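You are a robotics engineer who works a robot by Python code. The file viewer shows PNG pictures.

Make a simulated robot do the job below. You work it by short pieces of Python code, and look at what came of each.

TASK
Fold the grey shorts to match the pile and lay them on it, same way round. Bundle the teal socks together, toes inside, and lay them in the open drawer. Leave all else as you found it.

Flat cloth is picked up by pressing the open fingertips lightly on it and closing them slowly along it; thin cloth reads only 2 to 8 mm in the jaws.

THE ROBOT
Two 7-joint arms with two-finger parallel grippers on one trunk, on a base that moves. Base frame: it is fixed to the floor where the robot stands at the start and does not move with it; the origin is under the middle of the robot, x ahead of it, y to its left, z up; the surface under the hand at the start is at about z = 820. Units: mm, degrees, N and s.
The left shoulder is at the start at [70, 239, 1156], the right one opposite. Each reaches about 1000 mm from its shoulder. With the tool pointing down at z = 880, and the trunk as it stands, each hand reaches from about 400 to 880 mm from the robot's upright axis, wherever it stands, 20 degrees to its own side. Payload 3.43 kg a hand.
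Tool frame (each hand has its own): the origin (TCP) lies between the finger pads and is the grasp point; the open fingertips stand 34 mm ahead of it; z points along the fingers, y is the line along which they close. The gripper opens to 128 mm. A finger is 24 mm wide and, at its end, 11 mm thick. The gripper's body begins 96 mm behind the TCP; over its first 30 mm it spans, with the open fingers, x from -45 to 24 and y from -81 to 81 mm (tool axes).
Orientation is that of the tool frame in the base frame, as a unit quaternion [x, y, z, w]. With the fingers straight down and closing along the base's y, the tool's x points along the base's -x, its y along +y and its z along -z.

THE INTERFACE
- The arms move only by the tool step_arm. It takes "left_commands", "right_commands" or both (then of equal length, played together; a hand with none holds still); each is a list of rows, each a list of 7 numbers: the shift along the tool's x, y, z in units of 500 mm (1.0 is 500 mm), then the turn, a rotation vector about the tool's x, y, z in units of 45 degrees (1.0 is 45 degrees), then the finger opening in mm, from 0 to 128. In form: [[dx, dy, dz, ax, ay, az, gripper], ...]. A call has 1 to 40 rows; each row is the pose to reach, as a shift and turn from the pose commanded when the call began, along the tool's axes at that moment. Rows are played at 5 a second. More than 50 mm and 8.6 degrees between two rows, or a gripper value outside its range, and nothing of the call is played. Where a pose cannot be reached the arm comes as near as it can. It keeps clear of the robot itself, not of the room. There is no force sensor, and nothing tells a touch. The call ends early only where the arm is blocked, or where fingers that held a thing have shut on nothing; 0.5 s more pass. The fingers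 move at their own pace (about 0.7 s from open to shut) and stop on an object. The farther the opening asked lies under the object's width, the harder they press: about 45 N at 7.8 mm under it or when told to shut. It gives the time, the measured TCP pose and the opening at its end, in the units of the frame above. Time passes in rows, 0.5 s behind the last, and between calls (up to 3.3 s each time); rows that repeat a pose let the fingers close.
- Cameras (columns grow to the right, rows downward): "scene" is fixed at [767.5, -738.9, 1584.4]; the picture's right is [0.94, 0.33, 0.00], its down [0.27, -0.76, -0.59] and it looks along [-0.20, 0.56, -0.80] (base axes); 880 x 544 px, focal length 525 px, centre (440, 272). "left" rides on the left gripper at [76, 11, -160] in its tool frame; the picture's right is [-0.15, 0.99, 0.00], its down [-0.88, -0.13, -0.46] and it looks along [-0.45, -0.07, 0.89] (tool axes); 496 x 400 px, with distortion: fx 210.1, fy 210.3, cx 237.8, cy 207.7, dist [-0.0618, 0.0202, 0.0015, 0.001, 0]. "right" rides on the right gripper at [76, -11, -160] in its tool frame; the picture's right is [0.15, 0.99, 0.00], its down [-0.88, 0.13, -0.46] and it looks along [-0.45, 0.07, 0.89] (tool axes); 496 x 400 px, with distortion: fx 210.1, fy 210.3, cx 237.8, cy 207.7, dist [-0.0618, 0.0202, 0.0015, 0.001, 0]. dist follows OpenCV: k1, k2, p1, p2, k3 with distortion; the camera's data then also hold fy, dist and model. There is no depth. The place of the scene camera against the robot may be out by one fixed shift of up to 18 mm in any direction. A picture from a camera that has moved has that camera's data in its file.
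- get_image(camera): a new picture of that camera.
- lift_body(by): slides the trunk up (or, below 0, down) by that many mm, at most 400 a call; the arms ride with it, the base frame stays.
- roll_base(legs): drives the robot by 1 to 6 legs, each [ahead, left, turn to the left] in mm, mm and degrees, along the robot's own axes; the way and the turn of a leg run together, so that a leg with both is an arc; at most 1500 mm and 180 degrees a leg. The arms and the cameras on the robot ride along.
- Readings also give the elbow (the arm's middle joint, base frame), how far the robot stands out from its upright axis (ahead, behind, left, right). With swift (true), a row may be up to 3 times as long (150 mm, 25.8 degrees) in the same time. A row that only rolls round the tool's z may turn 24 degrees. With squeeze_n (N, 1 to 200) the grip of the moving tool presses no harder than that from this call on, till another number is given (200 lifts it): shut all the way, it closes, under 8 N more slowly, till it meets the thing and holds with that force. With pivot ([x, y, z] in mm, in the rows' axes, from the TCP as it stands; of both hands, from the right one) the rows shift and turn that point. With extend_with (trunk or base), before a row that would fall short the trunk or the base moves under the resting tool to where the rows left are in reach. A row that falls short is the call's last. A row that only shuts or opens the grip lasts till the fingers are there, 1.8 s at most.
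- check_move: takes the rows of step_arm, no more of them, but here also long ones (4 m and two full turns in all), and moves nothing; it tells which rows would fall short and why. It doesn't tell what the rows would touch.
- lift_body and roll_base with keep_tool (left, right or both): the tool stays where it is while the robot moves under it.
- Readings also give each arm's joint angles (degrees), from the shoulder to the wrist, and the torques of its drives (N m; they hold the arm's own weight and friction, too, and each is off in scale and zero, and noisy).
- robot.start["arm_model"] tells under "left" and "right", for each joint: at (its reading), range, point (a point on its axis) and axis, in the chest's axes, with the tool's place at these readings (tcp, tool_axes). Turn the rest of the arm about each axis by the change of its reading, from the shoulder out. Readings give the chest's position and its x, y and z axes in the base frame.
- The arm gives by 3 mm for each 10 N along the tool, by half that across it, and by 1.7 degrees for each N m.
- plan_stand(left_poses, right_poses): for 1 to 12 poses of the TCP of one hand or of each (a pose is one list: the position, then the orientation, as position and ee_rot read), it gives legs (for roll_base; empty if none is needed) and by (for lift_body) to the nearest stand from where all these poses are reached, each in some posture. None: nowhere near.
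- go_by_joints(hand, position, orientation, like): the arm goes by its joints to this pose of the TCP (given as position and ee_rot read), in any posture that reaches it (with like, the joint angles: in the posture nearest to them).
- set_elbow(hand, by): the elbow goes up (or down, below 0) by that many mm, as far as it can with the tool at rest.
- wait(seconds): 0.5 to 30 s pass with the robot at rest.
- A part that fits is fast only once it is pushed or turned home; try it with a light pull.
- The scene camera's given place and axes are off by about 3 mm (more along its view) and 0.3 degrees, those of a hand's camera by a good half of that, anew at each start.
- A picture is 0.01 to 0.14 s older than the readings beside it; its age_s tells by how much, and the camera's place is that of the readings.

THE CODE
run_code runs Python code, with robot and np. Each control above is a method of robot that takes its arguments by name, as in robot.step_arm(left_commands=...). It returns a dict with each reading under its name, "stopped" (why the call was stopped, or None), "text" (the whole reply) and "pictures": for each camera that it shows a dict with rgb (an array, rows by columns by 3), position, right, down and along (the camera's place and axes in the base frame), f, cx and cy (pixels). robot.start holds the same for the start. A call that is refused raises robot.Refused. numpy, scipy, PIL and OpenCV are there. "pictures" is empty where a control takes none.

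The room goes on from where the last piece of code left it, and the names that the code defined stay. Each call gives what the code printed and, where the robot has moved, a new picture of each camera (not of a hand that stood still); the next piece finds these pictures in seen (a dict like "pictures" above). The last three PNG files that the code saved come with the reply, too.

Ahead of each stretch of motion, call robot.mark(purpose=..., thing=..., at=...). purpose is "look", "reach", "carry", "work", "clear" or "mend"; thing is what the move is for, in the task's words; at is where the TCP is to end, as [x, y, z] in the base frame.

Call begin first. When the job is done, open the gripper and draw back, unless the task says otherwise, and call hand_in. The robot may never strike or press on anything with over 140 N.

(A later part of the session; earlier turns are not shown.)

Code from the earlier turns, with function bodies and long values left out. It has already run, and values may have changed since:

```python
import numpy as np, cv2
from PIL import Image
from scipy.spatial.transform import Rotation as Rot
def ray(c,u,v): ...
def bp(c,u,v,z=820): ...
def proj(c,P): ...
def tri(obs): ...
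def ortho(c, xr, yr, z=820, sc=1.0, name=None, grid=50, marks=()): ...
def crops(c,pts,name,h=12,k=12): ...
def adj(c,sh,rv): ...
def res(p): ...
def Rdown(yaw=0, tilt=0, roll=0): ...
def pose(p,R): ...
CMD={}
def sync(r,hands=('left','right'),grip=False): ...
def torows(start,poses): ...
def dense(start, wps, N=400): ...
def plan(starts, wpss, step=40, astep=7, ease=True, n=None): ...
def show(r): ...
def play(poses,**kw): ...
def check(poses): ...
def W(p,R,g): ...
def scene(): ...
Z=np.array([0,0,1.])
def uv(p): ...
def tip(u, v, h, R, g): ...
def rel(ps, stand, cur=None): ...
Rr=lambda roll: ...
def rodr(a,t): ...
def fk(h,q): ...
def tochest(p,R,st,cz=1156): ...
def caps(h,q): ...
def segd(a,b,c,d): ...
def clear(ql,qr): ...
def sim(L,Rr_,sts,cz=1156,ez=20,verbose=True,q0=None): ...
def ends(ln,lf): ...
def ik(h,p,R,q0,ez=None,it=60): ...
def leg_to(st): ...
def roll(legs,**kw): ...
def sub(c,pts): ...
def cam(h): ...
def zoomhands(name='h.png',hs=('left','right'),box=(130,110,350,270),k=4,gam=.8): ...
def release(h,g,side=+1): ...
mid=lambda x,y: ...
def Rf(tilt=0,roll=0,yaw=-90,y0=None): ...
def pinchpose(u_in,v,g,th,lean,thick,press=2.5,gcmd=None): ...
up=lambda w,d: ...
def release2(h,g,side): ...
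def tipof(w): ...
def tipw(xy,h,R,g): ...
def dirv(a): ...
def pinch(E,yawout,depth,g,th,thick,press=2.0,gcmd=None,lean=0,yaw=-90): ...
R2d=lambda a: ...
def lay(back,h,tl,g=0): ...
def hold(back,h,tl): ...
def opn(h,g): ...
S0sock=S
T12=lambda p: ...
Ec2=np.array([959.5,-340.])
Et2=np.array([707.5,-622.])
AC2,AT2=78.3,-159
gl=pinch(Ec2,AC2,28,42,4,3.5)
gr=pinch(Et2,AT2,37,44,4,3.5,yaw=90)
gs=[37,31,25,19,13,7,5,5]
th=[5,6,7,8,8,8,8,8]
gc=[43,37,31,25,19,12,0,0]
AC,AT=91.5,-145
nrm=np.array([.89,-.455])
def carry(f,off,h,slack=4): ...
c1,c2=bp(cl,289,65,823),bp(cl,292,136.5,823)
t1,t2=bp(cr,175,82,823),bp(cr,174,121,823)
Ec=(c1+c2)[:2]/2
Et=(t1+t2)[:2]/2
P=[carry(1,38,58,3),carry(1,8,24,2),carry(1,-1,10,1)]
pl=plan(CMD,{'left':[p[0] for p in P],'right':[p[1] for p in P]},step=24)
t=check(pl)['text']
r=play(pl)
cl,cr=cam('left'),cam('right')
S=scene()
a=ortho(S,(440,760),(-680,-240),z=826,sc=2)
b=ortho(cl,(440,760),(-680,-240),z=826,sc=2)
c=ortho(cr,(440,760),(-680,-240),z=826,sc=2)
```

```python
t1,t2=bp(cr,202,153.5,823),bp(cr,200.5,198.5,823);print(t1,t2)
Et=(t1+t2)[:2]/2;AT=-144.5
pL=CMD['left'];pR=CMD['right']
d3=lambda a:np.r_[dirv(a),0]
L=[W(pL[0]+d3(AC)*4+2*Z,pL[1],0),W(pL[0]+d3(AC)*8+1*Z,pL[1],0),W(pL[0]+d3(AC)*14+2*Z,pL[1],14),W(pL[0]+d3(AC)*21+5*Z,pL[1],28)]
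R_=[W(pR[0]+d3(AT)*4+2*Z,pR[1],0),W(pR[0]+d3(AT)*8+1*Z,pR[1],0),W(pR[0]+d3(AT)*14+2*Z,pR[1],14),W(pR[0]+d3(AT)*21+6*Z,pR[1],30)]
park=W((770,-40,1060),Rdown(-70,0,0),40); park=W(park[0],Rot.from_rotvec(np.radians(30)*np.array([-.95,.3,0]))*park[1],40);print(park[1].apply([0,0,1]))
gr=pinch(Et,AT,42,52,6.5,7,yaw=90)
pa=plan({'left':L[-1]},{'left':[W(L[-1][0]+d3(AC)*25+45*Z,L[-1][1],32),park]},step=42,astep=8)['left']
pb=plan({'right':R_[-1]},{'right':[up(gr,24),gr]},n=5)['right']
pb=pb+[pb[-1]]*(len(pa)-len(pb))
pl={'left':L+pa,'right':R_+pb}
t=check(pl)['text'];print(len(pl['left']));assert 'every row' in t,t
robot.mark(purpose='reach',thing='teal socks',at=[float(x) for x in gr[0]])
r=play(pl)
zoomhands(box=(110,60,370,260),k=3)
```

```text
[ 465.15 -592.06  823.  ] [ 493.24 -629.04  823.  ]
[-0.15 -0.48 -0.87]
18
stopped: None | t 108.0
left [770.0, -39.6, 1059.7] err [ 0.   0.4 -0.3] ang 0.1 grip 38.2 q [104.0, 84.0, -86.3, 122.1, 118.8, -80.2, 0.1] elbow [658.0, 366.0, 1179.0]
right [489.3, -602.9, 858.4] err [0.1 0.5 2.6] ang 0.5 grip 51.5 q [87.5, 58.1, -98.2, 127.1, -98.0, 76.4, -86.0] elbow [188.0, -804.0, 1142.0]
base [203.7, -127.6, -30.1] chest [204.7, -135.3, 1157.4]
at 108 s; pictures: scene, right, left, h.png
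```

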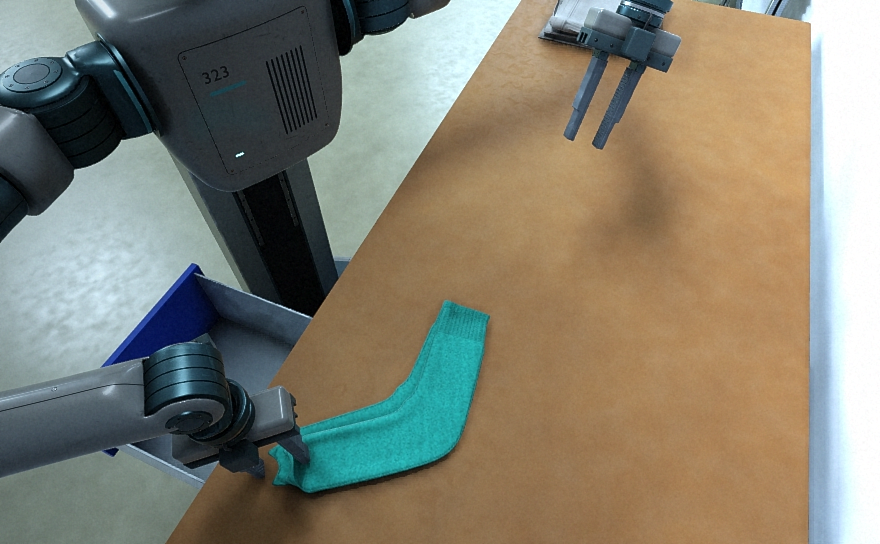

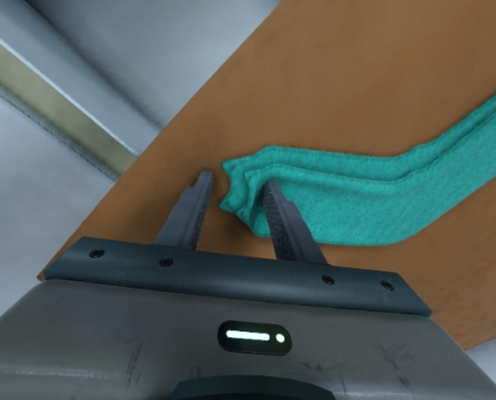

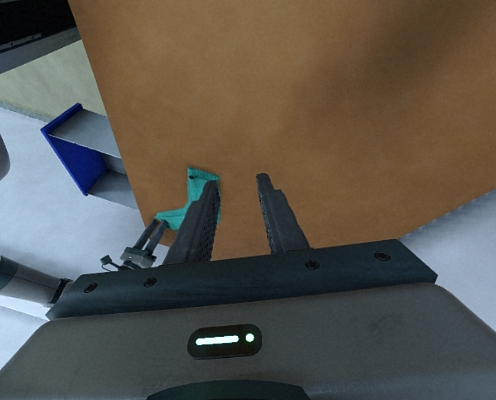

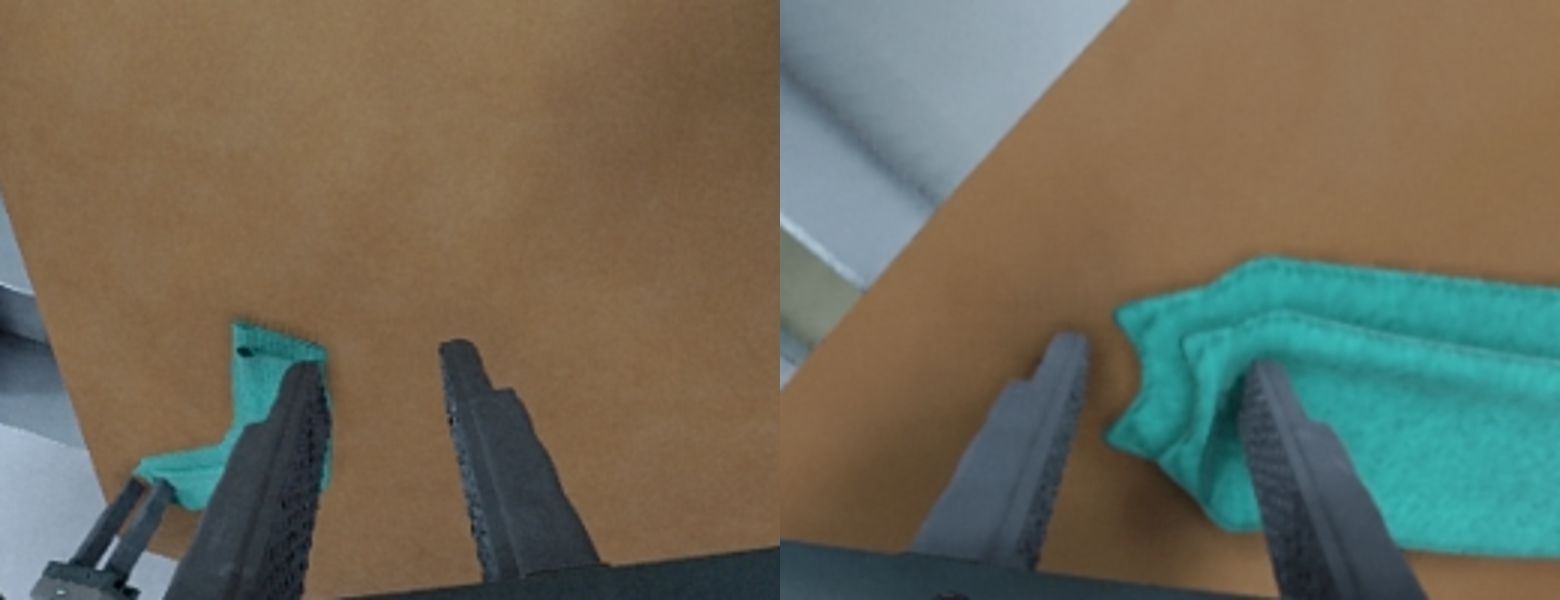

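```python
gs=[45,39,33,27,21,15,9,7,7]; th=[7.5,8.5,9.5,11,12,13,13,13,13]; gc=[52,45,39,33,27,21,13,0,0]
pl={'right':[pinch(Et,AT,42,g,t,6.5,gcmd=c,yaw=90) for g,t,c in zip(gs,th,gc)]}
r=play(pl,squeeze_n=28)
zoomhands(hs=('right',),box=(150,100,330,240),k=6)
def foot(s_,h,tl,g=0,lat=0,a=None):  # s_ from the toe tip along the foot; tl>0: fingers point to the toe end
    a=AT if a is None else a
    return tipw(Et-dirv(AT)*s_+dirv(AT+90)*lat,h,Rf(tl,0,90,a),g)
for tl in (30,40,50):
    print(tl,check({'right':[foot(70,45,5),foot(110,35,tl*.8),foot(128,18,tl),foot(160,45,tl,25)]})['text'])
```

```text
stopped: None | t 110.3
left [770.0, -40.1, 1060.0] err [ 0.  -0.1 -0. ] ang 0.1 grip 38.2 q [104.0, 83.9, -86.3, 122.1, 118.8, -80.2, 0.3] elbow [659.0, 366.0, 1179.0]
right [504.7, -591.4, 857.3] err [0.3 1.2 0.5] ang 0.2 grip 4.8 q [85.2, 59.5, -96.5, 127.6, -99.4, 70.1, -86.4] elbow [178.0, -804.0, 1134.0]
base [203.8, -127.6, -30.1] chest [205.0, -135.3, 1157.4]
30 every row is in reach
40 every row is in reach
50 every row is in reach
at 111 s; pictures: scene, right, h.png
```

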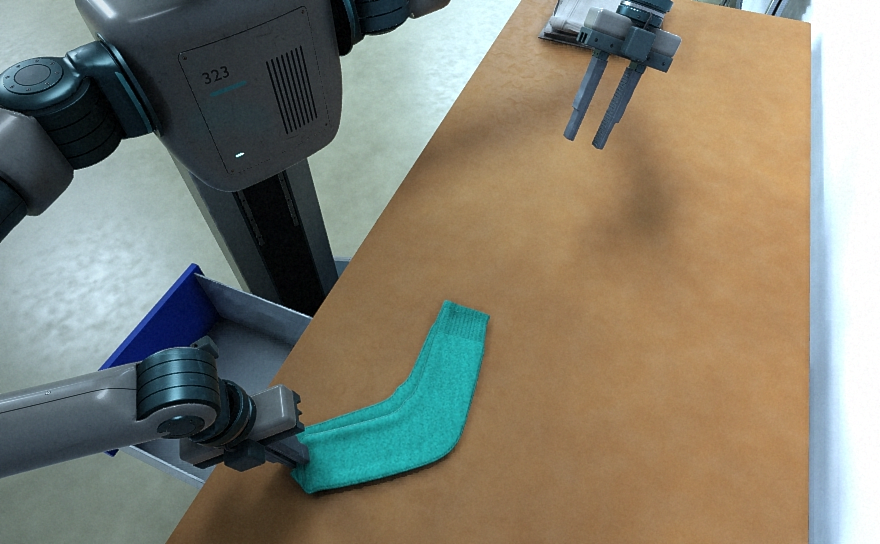

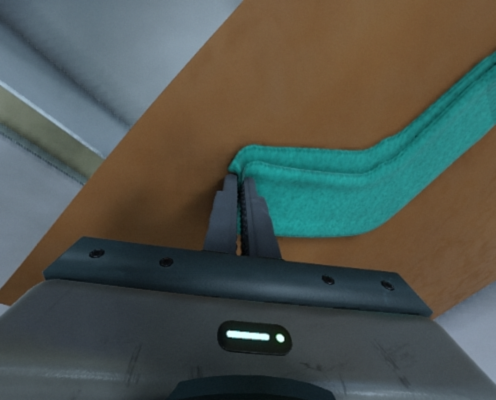

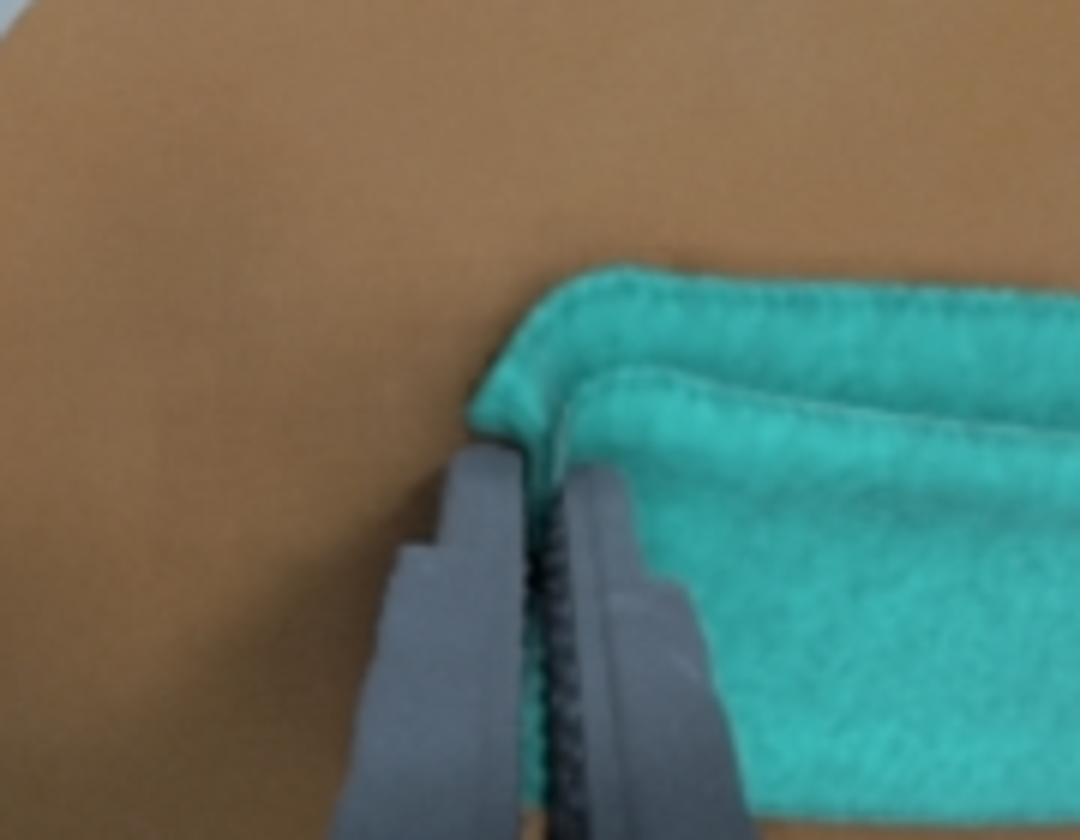

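```python
pl=plan(CMD,{'right':[foot(48,34,-6),foot(76,56,14,lat=2),foot(108,46,37,lat=4),foot(127,22,50,lat=5)]},step=20,astep=7)
t=check(pl)['text'];assert 'every row' in t,t
robot.mark(purpose='work',thing='teal socks',at=[float(x) for x in pl['right'][-1][0]])
r=play(pl)
zoomhands(hs=('right',),box=(130,80,370,260),k=5)
S=scene();Image.fromarray(S['rgb'][280:544,240:540]).resize((1200,1056),Image.BICUBIC).save('sc.png')
```

```text
stopped: None | t 114.5
left [770.3, -39.9, 1059.6] err [ 0.3  0.1 -0.4] ang 0.1 grip 38.2 q [104.1, 83.9, -86.2, 122.3, 118.8, -80.1, 0.5] elbow [659.0, 366.0, 1179.0]
right [607.2, -525.8, 863.2] err [ 0.5 -0.1 -0.7] ang 0.3 grip 4.8 q [97.5, 3.0, -125.8, 81.5, -70.4, 106.3, -84.8] elbow [515.0, -587.0, 1195.0]
base [203.7, -127.6, -30.1] chest [206.6, -134.6, 1157.6]
at 114 s; pictures: scene, right, h.png, sc.png
```

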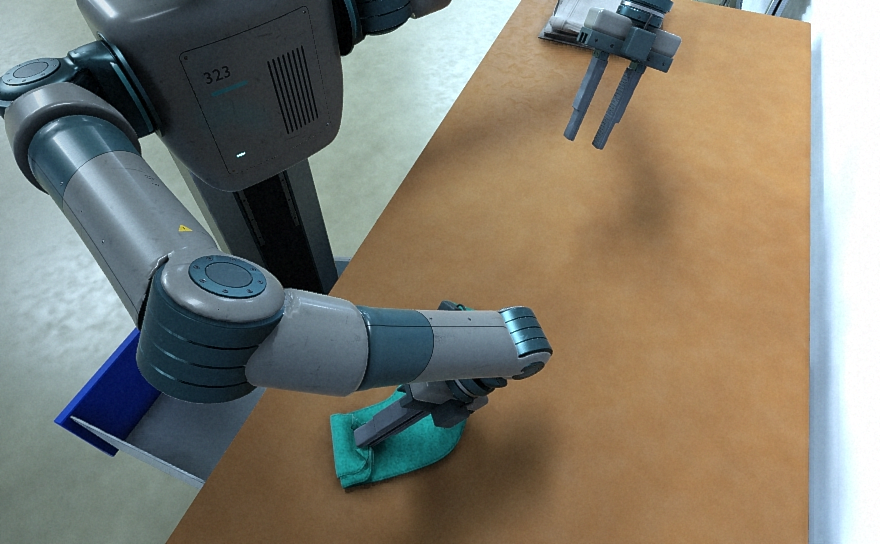

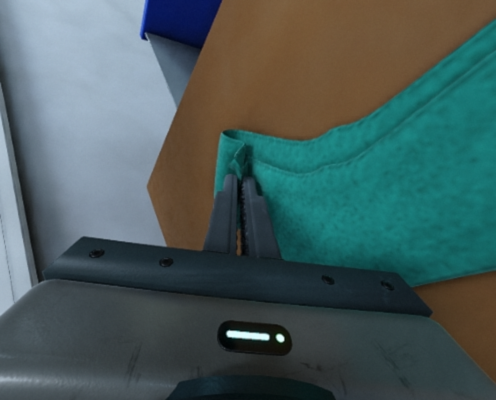

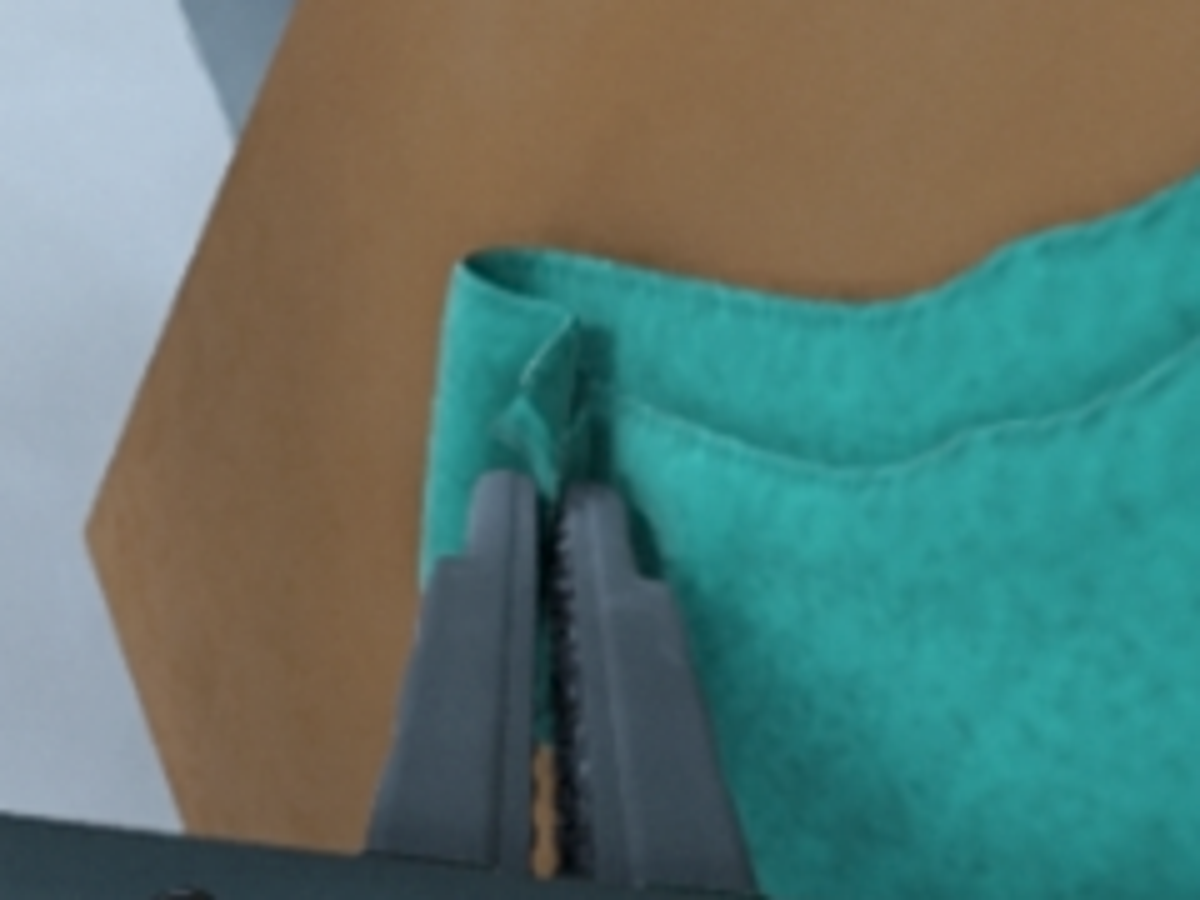

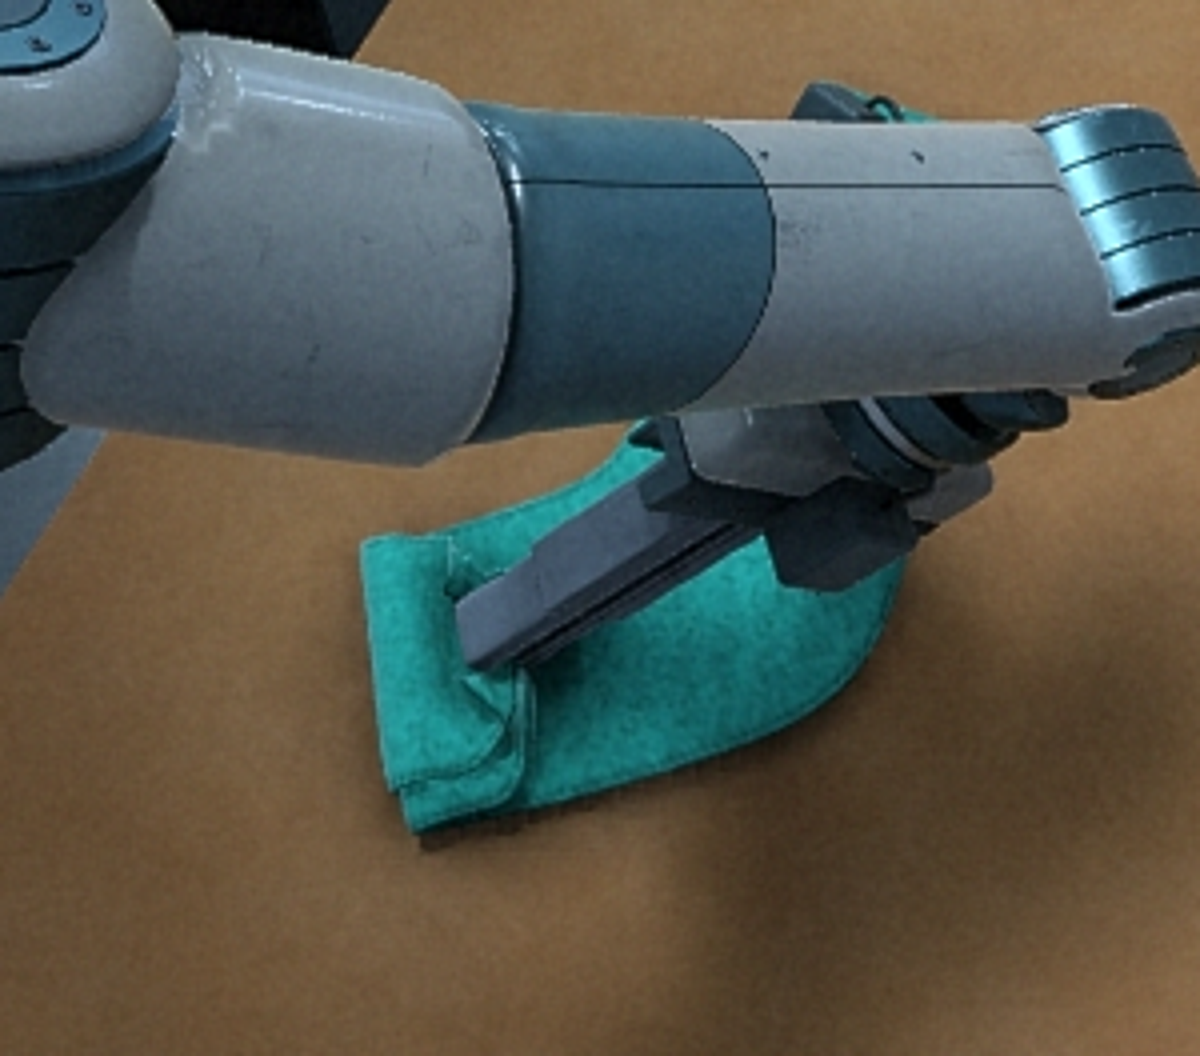

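```python
def sl(p): d=np.array(p[:2])-Et; return np.round([-d@dirv(AT),d@dirv(AT+90)],1)
print([sl(bp(S,*p,832)) for p in[(330.5,415),(337,477),(343.5,487)]])
p,R,_=CMD['right'];print(R.apply([0,1,0]))
a=W(p-R.apply([0,1,0])*5,R,15)
pl={'right':[a]+plan({'right':a},{'right':[foot(150,25,46,15,5),foot(172,36,38,18,5),foot(160,78,20,34,5),foot(96,72,-8,48,6)]},step=24,astep=7.5)['right']}
t=check(pl)['text'];assert 'every row' in t,t
robot.mark(purpose='reach',thing='teal socks',at=[float(x) for x in foot(96,8,-8,48,6)[0]])
r=play(pl)
zoomhands(hs=('right',),box=(130,60,370,240),k=5)
S=scene();Image.fromarray(S['rgb'][280:544,240:540]).resize((1200,1056),Image.BICUBIC).save('sc.png')
ortho(cam('right'),(480,760),(-640,-260),z=830,sc=3,grid=20,name='o2.png')
```

```text
[array([ 88.5, -41.4]), array([82.7, 47. ]), array([88.8, 62.3])]
[ 0.52  0.37 -0.77]
stopped: None | t 117.7
left [770.2, -40.1, 1059.6] err [ 0.2 -0.1 -0.4] ang 0.1 grip 38.2 q [104.1, 83.9, -86.2, 122.1, 118.9, -80.3, 0.3] elbow [659.0, 366.0, 1178.0]
right [557.3, -562.6, 925.2] err [ 0.3 -0.2 -0.5] ang 0.3 grip 46.4 q [106.8, 46.2, -111.2, 122.1, -86.1, 68.4, -82.4] elbow [265.0, -781.0, 1237.0]
base [203.7, -127.6, -30.1] chest [205.5, -135.4, 1156.2]
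at 118 s; pictures: scene, right, h.png, sc.png, o2.png
```

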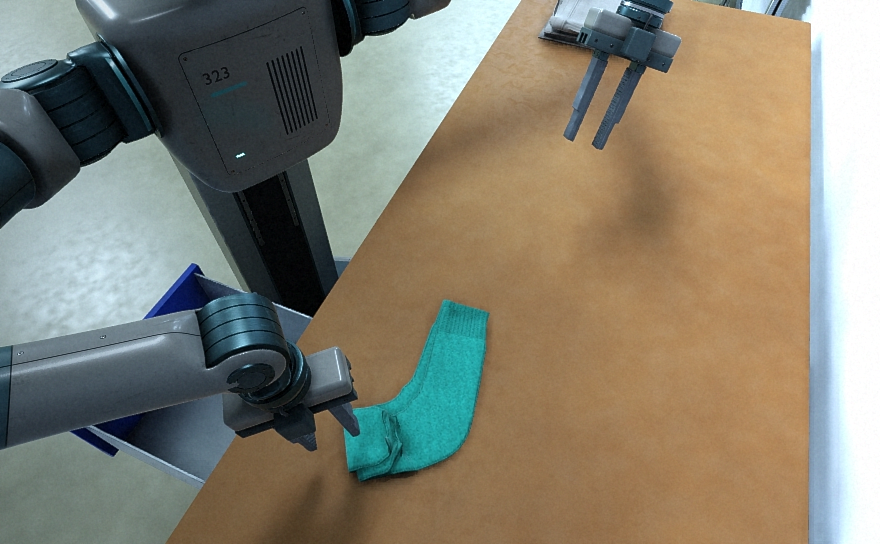

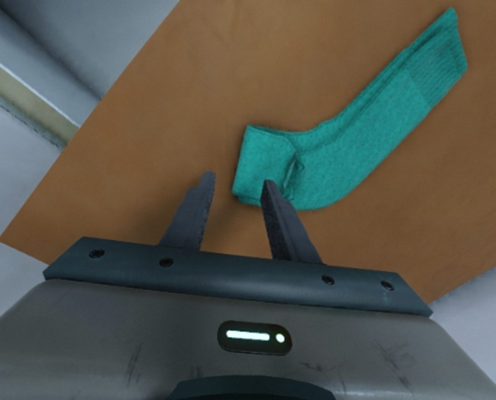

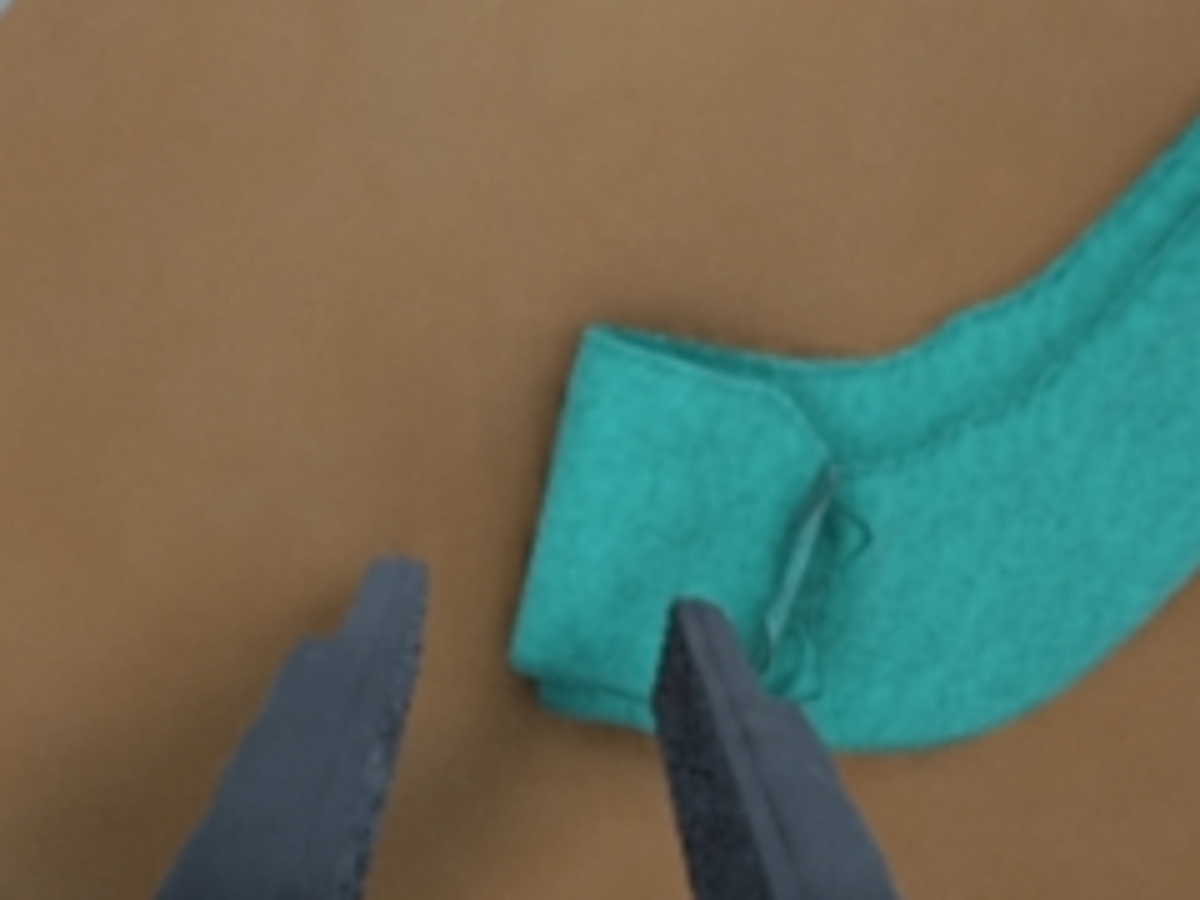

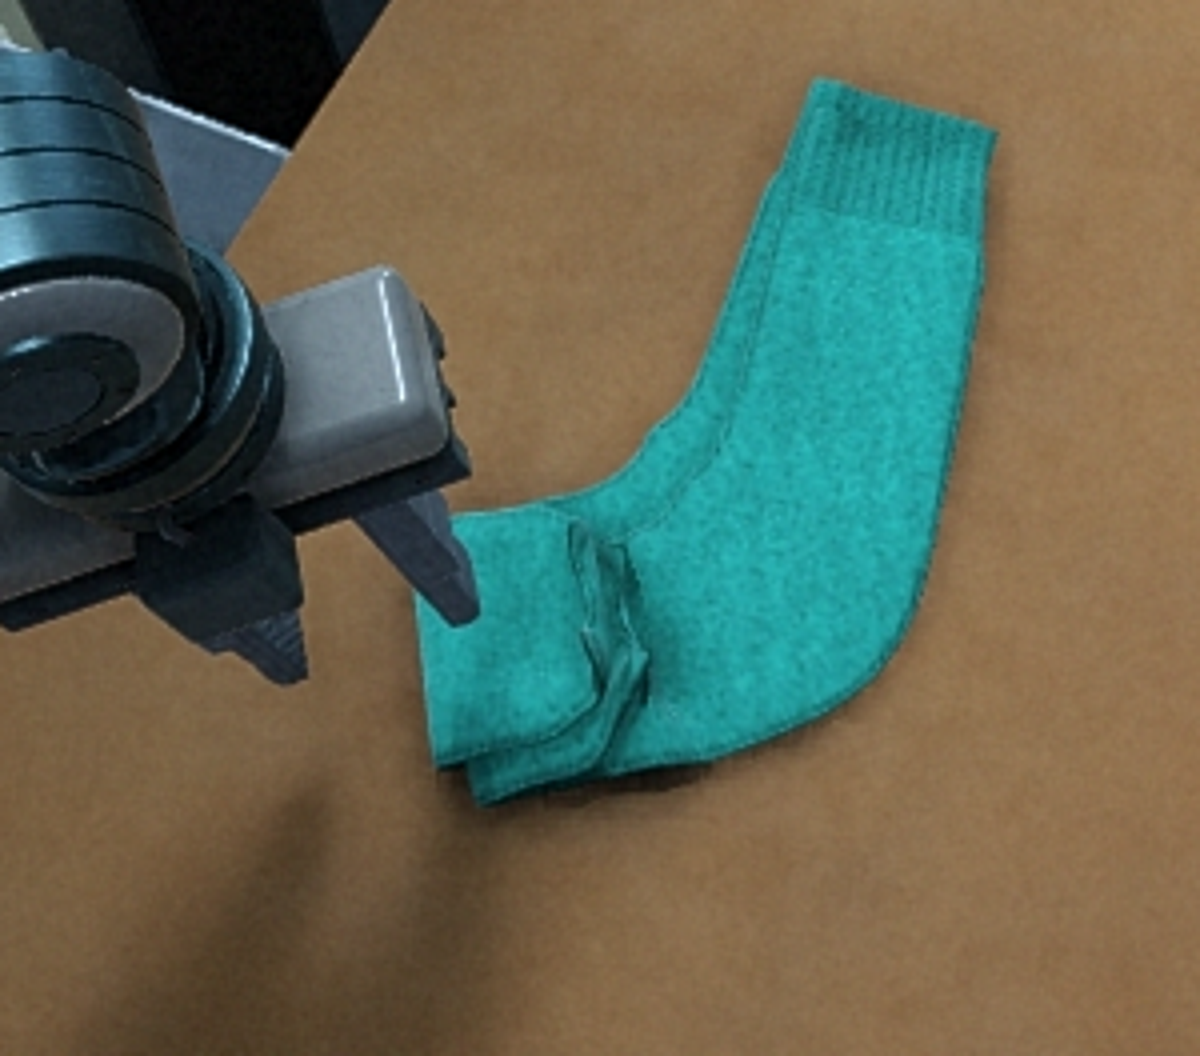

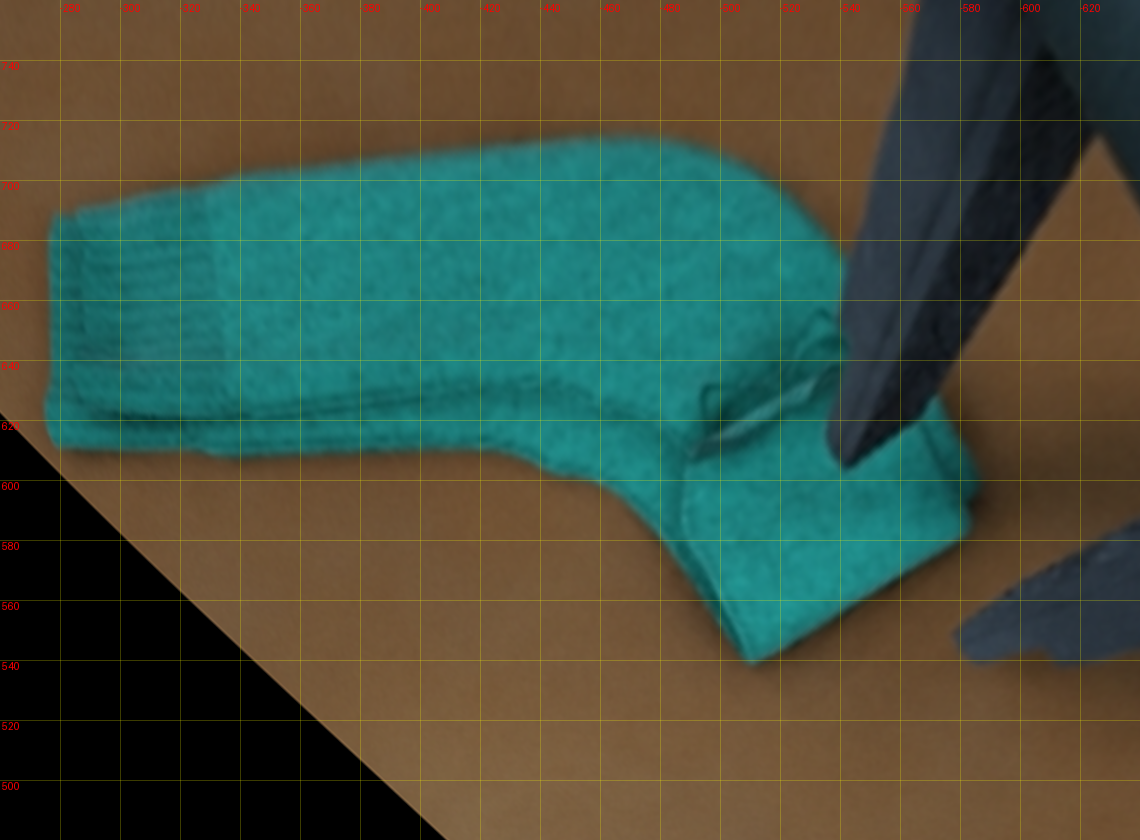

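```python
E1=np.array([564.,-553.]);A1_=-150
g0=pinch(E1,A1_,29,44,11,11,yaw=90)
pl=plan(CMD,{'right':[up(g0,25),g0]},step=26)
r=play(pl)
zoomhands(hs=('right',),box=(150,100,330,240),k=5,name='h0.png')
print(r['right_position'][2]-g0[0][2])
```

```text
stopped: None | t 119.1
left [769.8, -40.0, 1060.0] err [-0.2  0.  -0. ] ang 0.1 grip 38.2 q [104.1, 83.9, -86.2, 122.1, 118.9, -80.3, 0.3] elbow [659.0, 366.0, 1178.0]
right [565.0, -553.0, 860.3] err [ 0.2 -0.5  2.1] ang 0.1 grip 43.3 q [99.1, 45.5, -112.9, 122.4, -97.1, 62.3, -72.4] elbow [277.0, -783.0, 1195.0]
base [203.7, -127.7, -30.1] chest [205.1, -135.3, 1156.3]
2.1224736610633954
at 119 s; pictures: scene, right, h0.png
```

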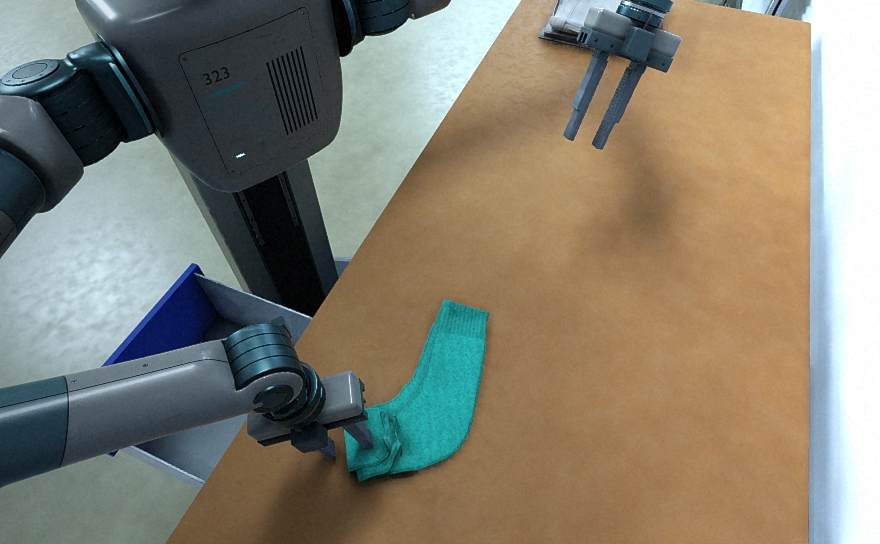

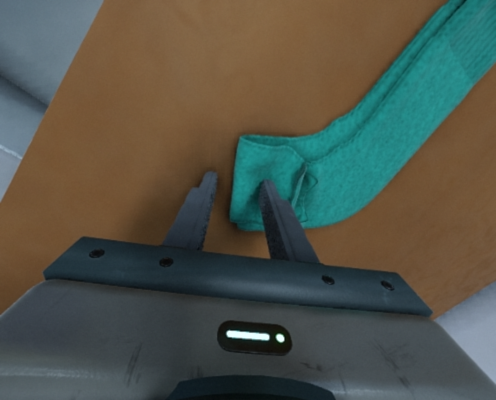

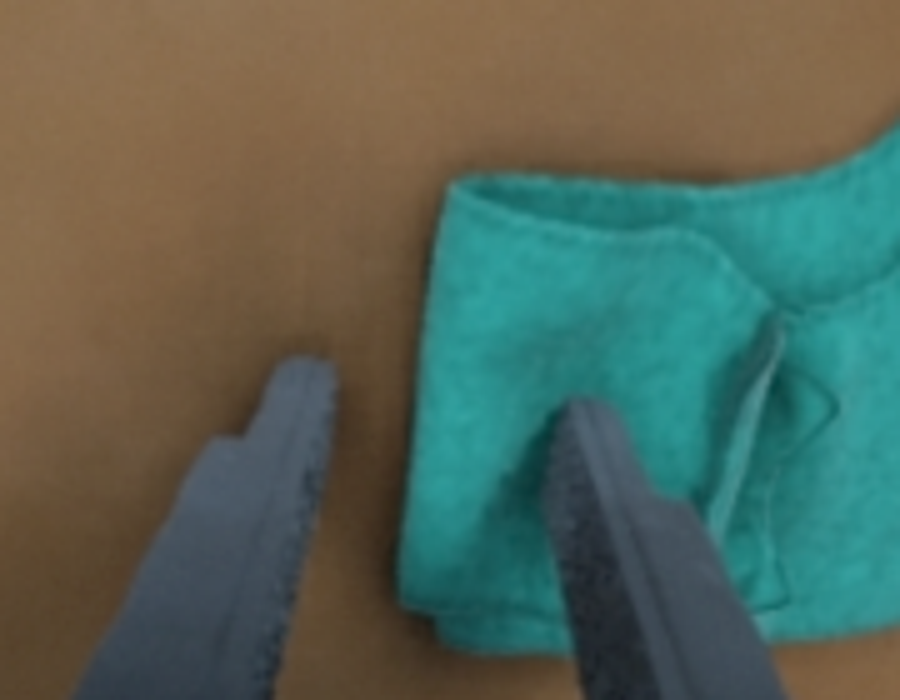

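```python
gs=[38,32,26,20,15,13,13,13]; th=[12,13,14,15,16,16,16,16]; gc=[44,38,32,26,19,12,0,0]
r=play({'right':[pinch(E1,A1_,29,g,t,11,gcmd=c,yaw=90) for g,t,c in zip(gs,th,gc)]},squeeze_n=28)
zoomhands(hs=('right',),box=(150,100,330,240),k=5,name='h0.png')
def rt(x,y,h,tl,a,g=0): return tipw((x,y),h,Rf(tl,0,90,a),g)
way=[rt(590,-538,36,-8,-149),rt(611,-523,60,8,-140),rt(638,-499,62,28,-124)]
way2=[rt(650,-474,46,42,-110),rt(656,-448,32,48,-104)]
t=check({'right':way+way2+[rt(664,-415,42,44,-104,25)]})['text'];print(t)
if r['right_gripper_width']>5 and 'every row' in t:
    robot.mark(purpose='work',thing='teal socks',at=[float(x) for x in way2[-1][0]])
    r=play(plan(CMD,{'right':way},step=20,astep=7))
    zoomhands(hs=('right',),box=(130,80,370,260),k=5)
    S=scene();Image.fromarray(S['rgb'][280:544,240:540]).resize((1200,1056),Image.BICUBIC).save('sc.png')
```

```text
stopped: None | t 121.6
left [770.0, -40.1, 1059.8] err [ 0.  -0.1 -0.2] ang 0.1 grip 38.2 q [104.1, 83.9, -86.2, 122.1, 118.9, -80.3, 0.3] elbow [659.0, 366.0, 1178.0]
right [575.1, -547.0, 860.8] err [-0.5 -0.7  0.9] ang 0.1 grip 3.4 q [97.5, 47.0, -111.6, 123.2, -99.9, 58.4, -72.1] elbow [267.0, -787.0, 1186.0]
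base [203.7, -127.6, -30.1] chest [205.2, -135.3, 1156.2]
every row is in reach
at 122 s; pictures: scene, right, h0.png
```

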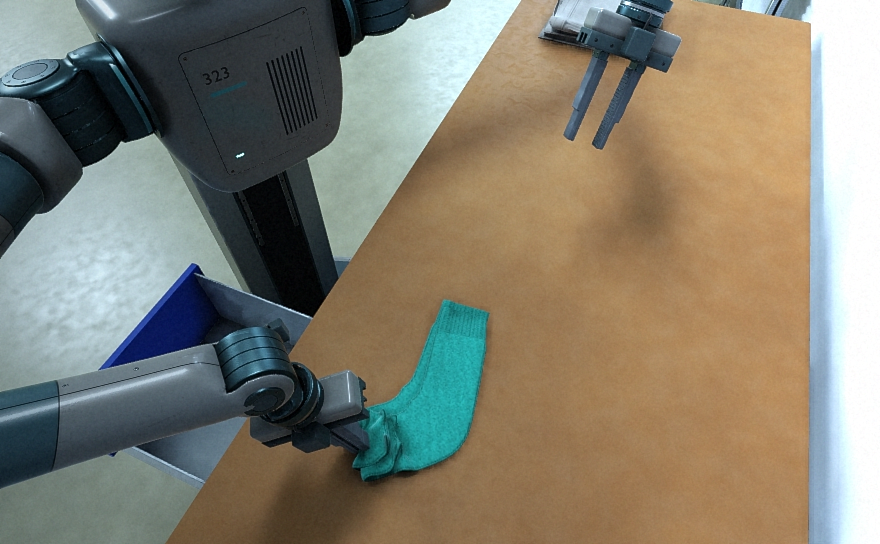

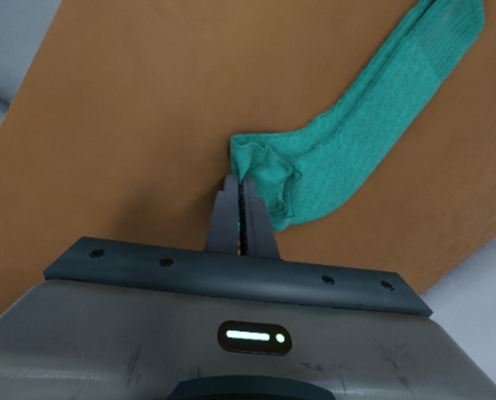

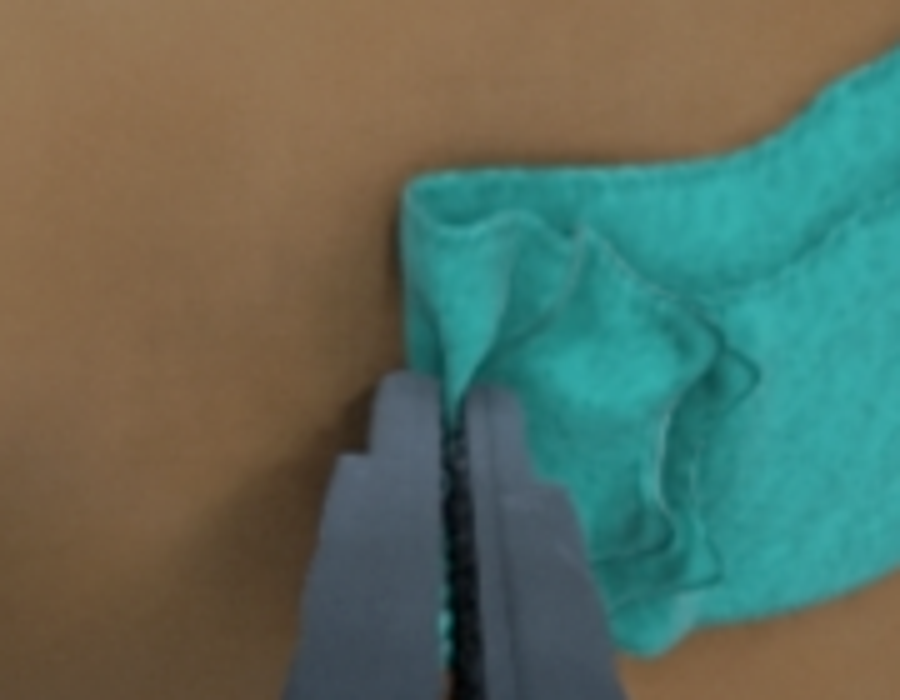

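```python
robot.mark(purpose='mend',thing='teal socks',at=[float(x) for x in pinch(E1,A1_,45,12,20,10,yaw=90)[0]])
g1=pinch(E1,A1_,45,54,9.5,10.5,press=2.5,yaw=90)
pl={'right':[up(pinch(E1,A1_,31,20,14,11,yaw=90),5),up(pinch(E1,A1_,37,40,12,11,yaw=90),14),up(g1,14),up(g1,5),g1]}
r=play(pl)
zoomhands(hs=('right',),box=(150,100,330,240),k=5,name='h0.png')
```

```text
stopped: None | t 123.0
left [769.6, -39.9, 1060.2] err [-0.4  0.1  0.2] ang 0.1 grip 38.2 q [104.1, 83.9, -86.2, 122.1, 118.9, -80.2, 0.3] elbow [659.0, 366.0, 1178.0]
right [575.2, -547.1, 860.6] err [ 0.2 -0.5  3.5] ang 0.2 grip 54.3 q [99.4, 42.9, -113.1, 120.7, -96.0, 63.1, -71.9] elbow [295.0, -776.0, 1199.0]
base [203.7, -127.7, -30.1] chest [204.9, -135.1, 1156.9]
at 123 s; pictures: scene, right, h0.png
```

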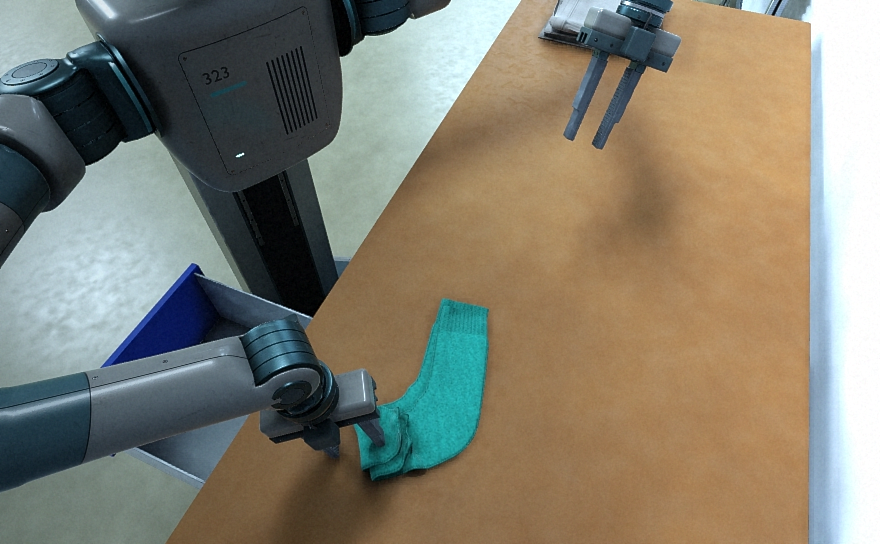

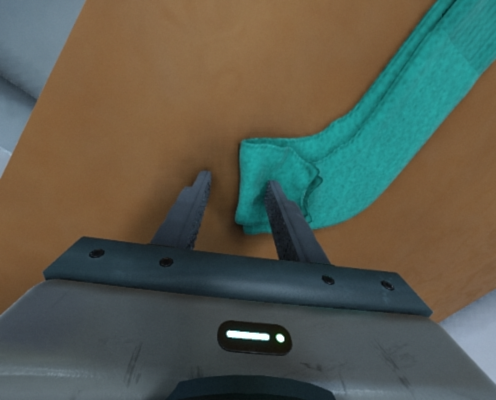

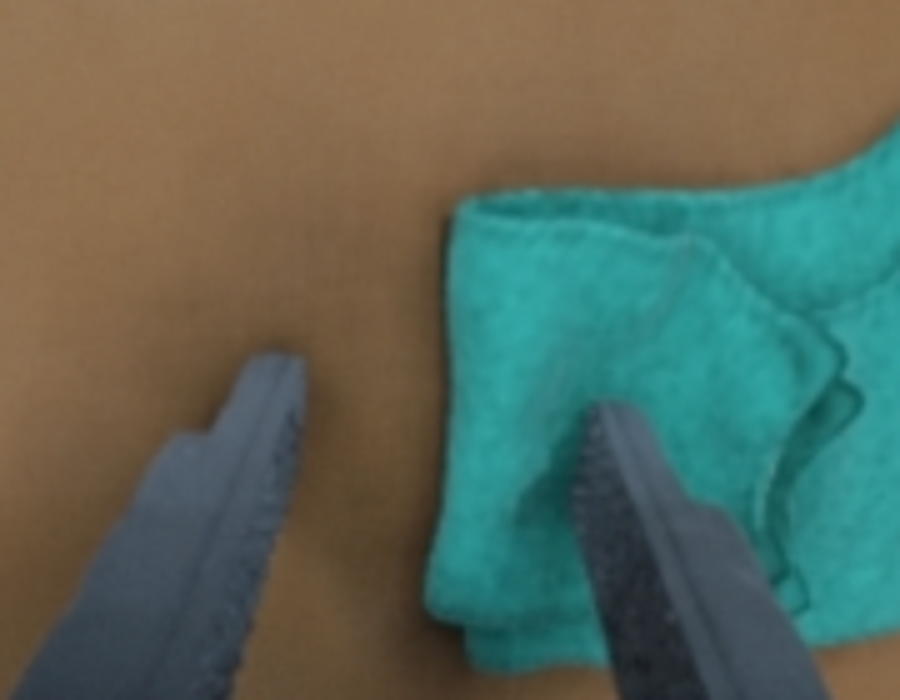

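```python
cr=cam('right')
e1,e2=bp(cr,240.5,141,829),bp(cr,235.5,221,829);print(e1,e2)
d=e2-e1;A1_=float(np.degrees(np.arctan2(-d[0],d[1])));A1_=A1_ if A1_<0 else A1_-180;print(A1_)
E1=(e1+e2)[:2]/2+d[:2]/np.linalg.norm(d[:2])*6;print(E1)
g2=pinch(E1,A1_,41,51,10,10.5,press=2.5,yaw=90)
pl={'right':[up(CMD['right'],17),W((CMD['right'][0]+g2[0])/2+22*Z,g2[1],51),up(g2,18),up(g2,6),g2]}
r=play(pl)
zoomhands(hs=('right',),box=(150,100,330,240),k=5,name='h0.png')
ortho(cam('right'),(520,760),(-620,-260),z=829,sc=3,grid=20,name='o2.png')
```

```text
[ 553.21 -507.91  829.  ] [ 601.13 -576.03  829.  ]
-144.87453003588215
[ 580.62 -546.88]
stopped: None | t 124.4
left [769.9, -39.7, 1059.8] err [-0.1  0.3 -0.2] ang 0.1 grip 38.2 q [104.0, 83.9, -86.3, 122.1, 118.8, -80.2, 0.3] elbow [658.0, 366.0, 1178.0]
right [588.5, -541.3, 860.5] err [-0.3 -0.2  3.4] ang 0.5 grip 51.5 q [99.2, 41.1, -112.9, 118.4, -94.3, 62.4, -78.1] elbow [308.0, -771.0, 1200.0]
base [203.7, -127.7, -30.1] chest [205.0, -134.9, 1157.2]
at 124 s; pictures: scene, right, h0.png, o2.png
```

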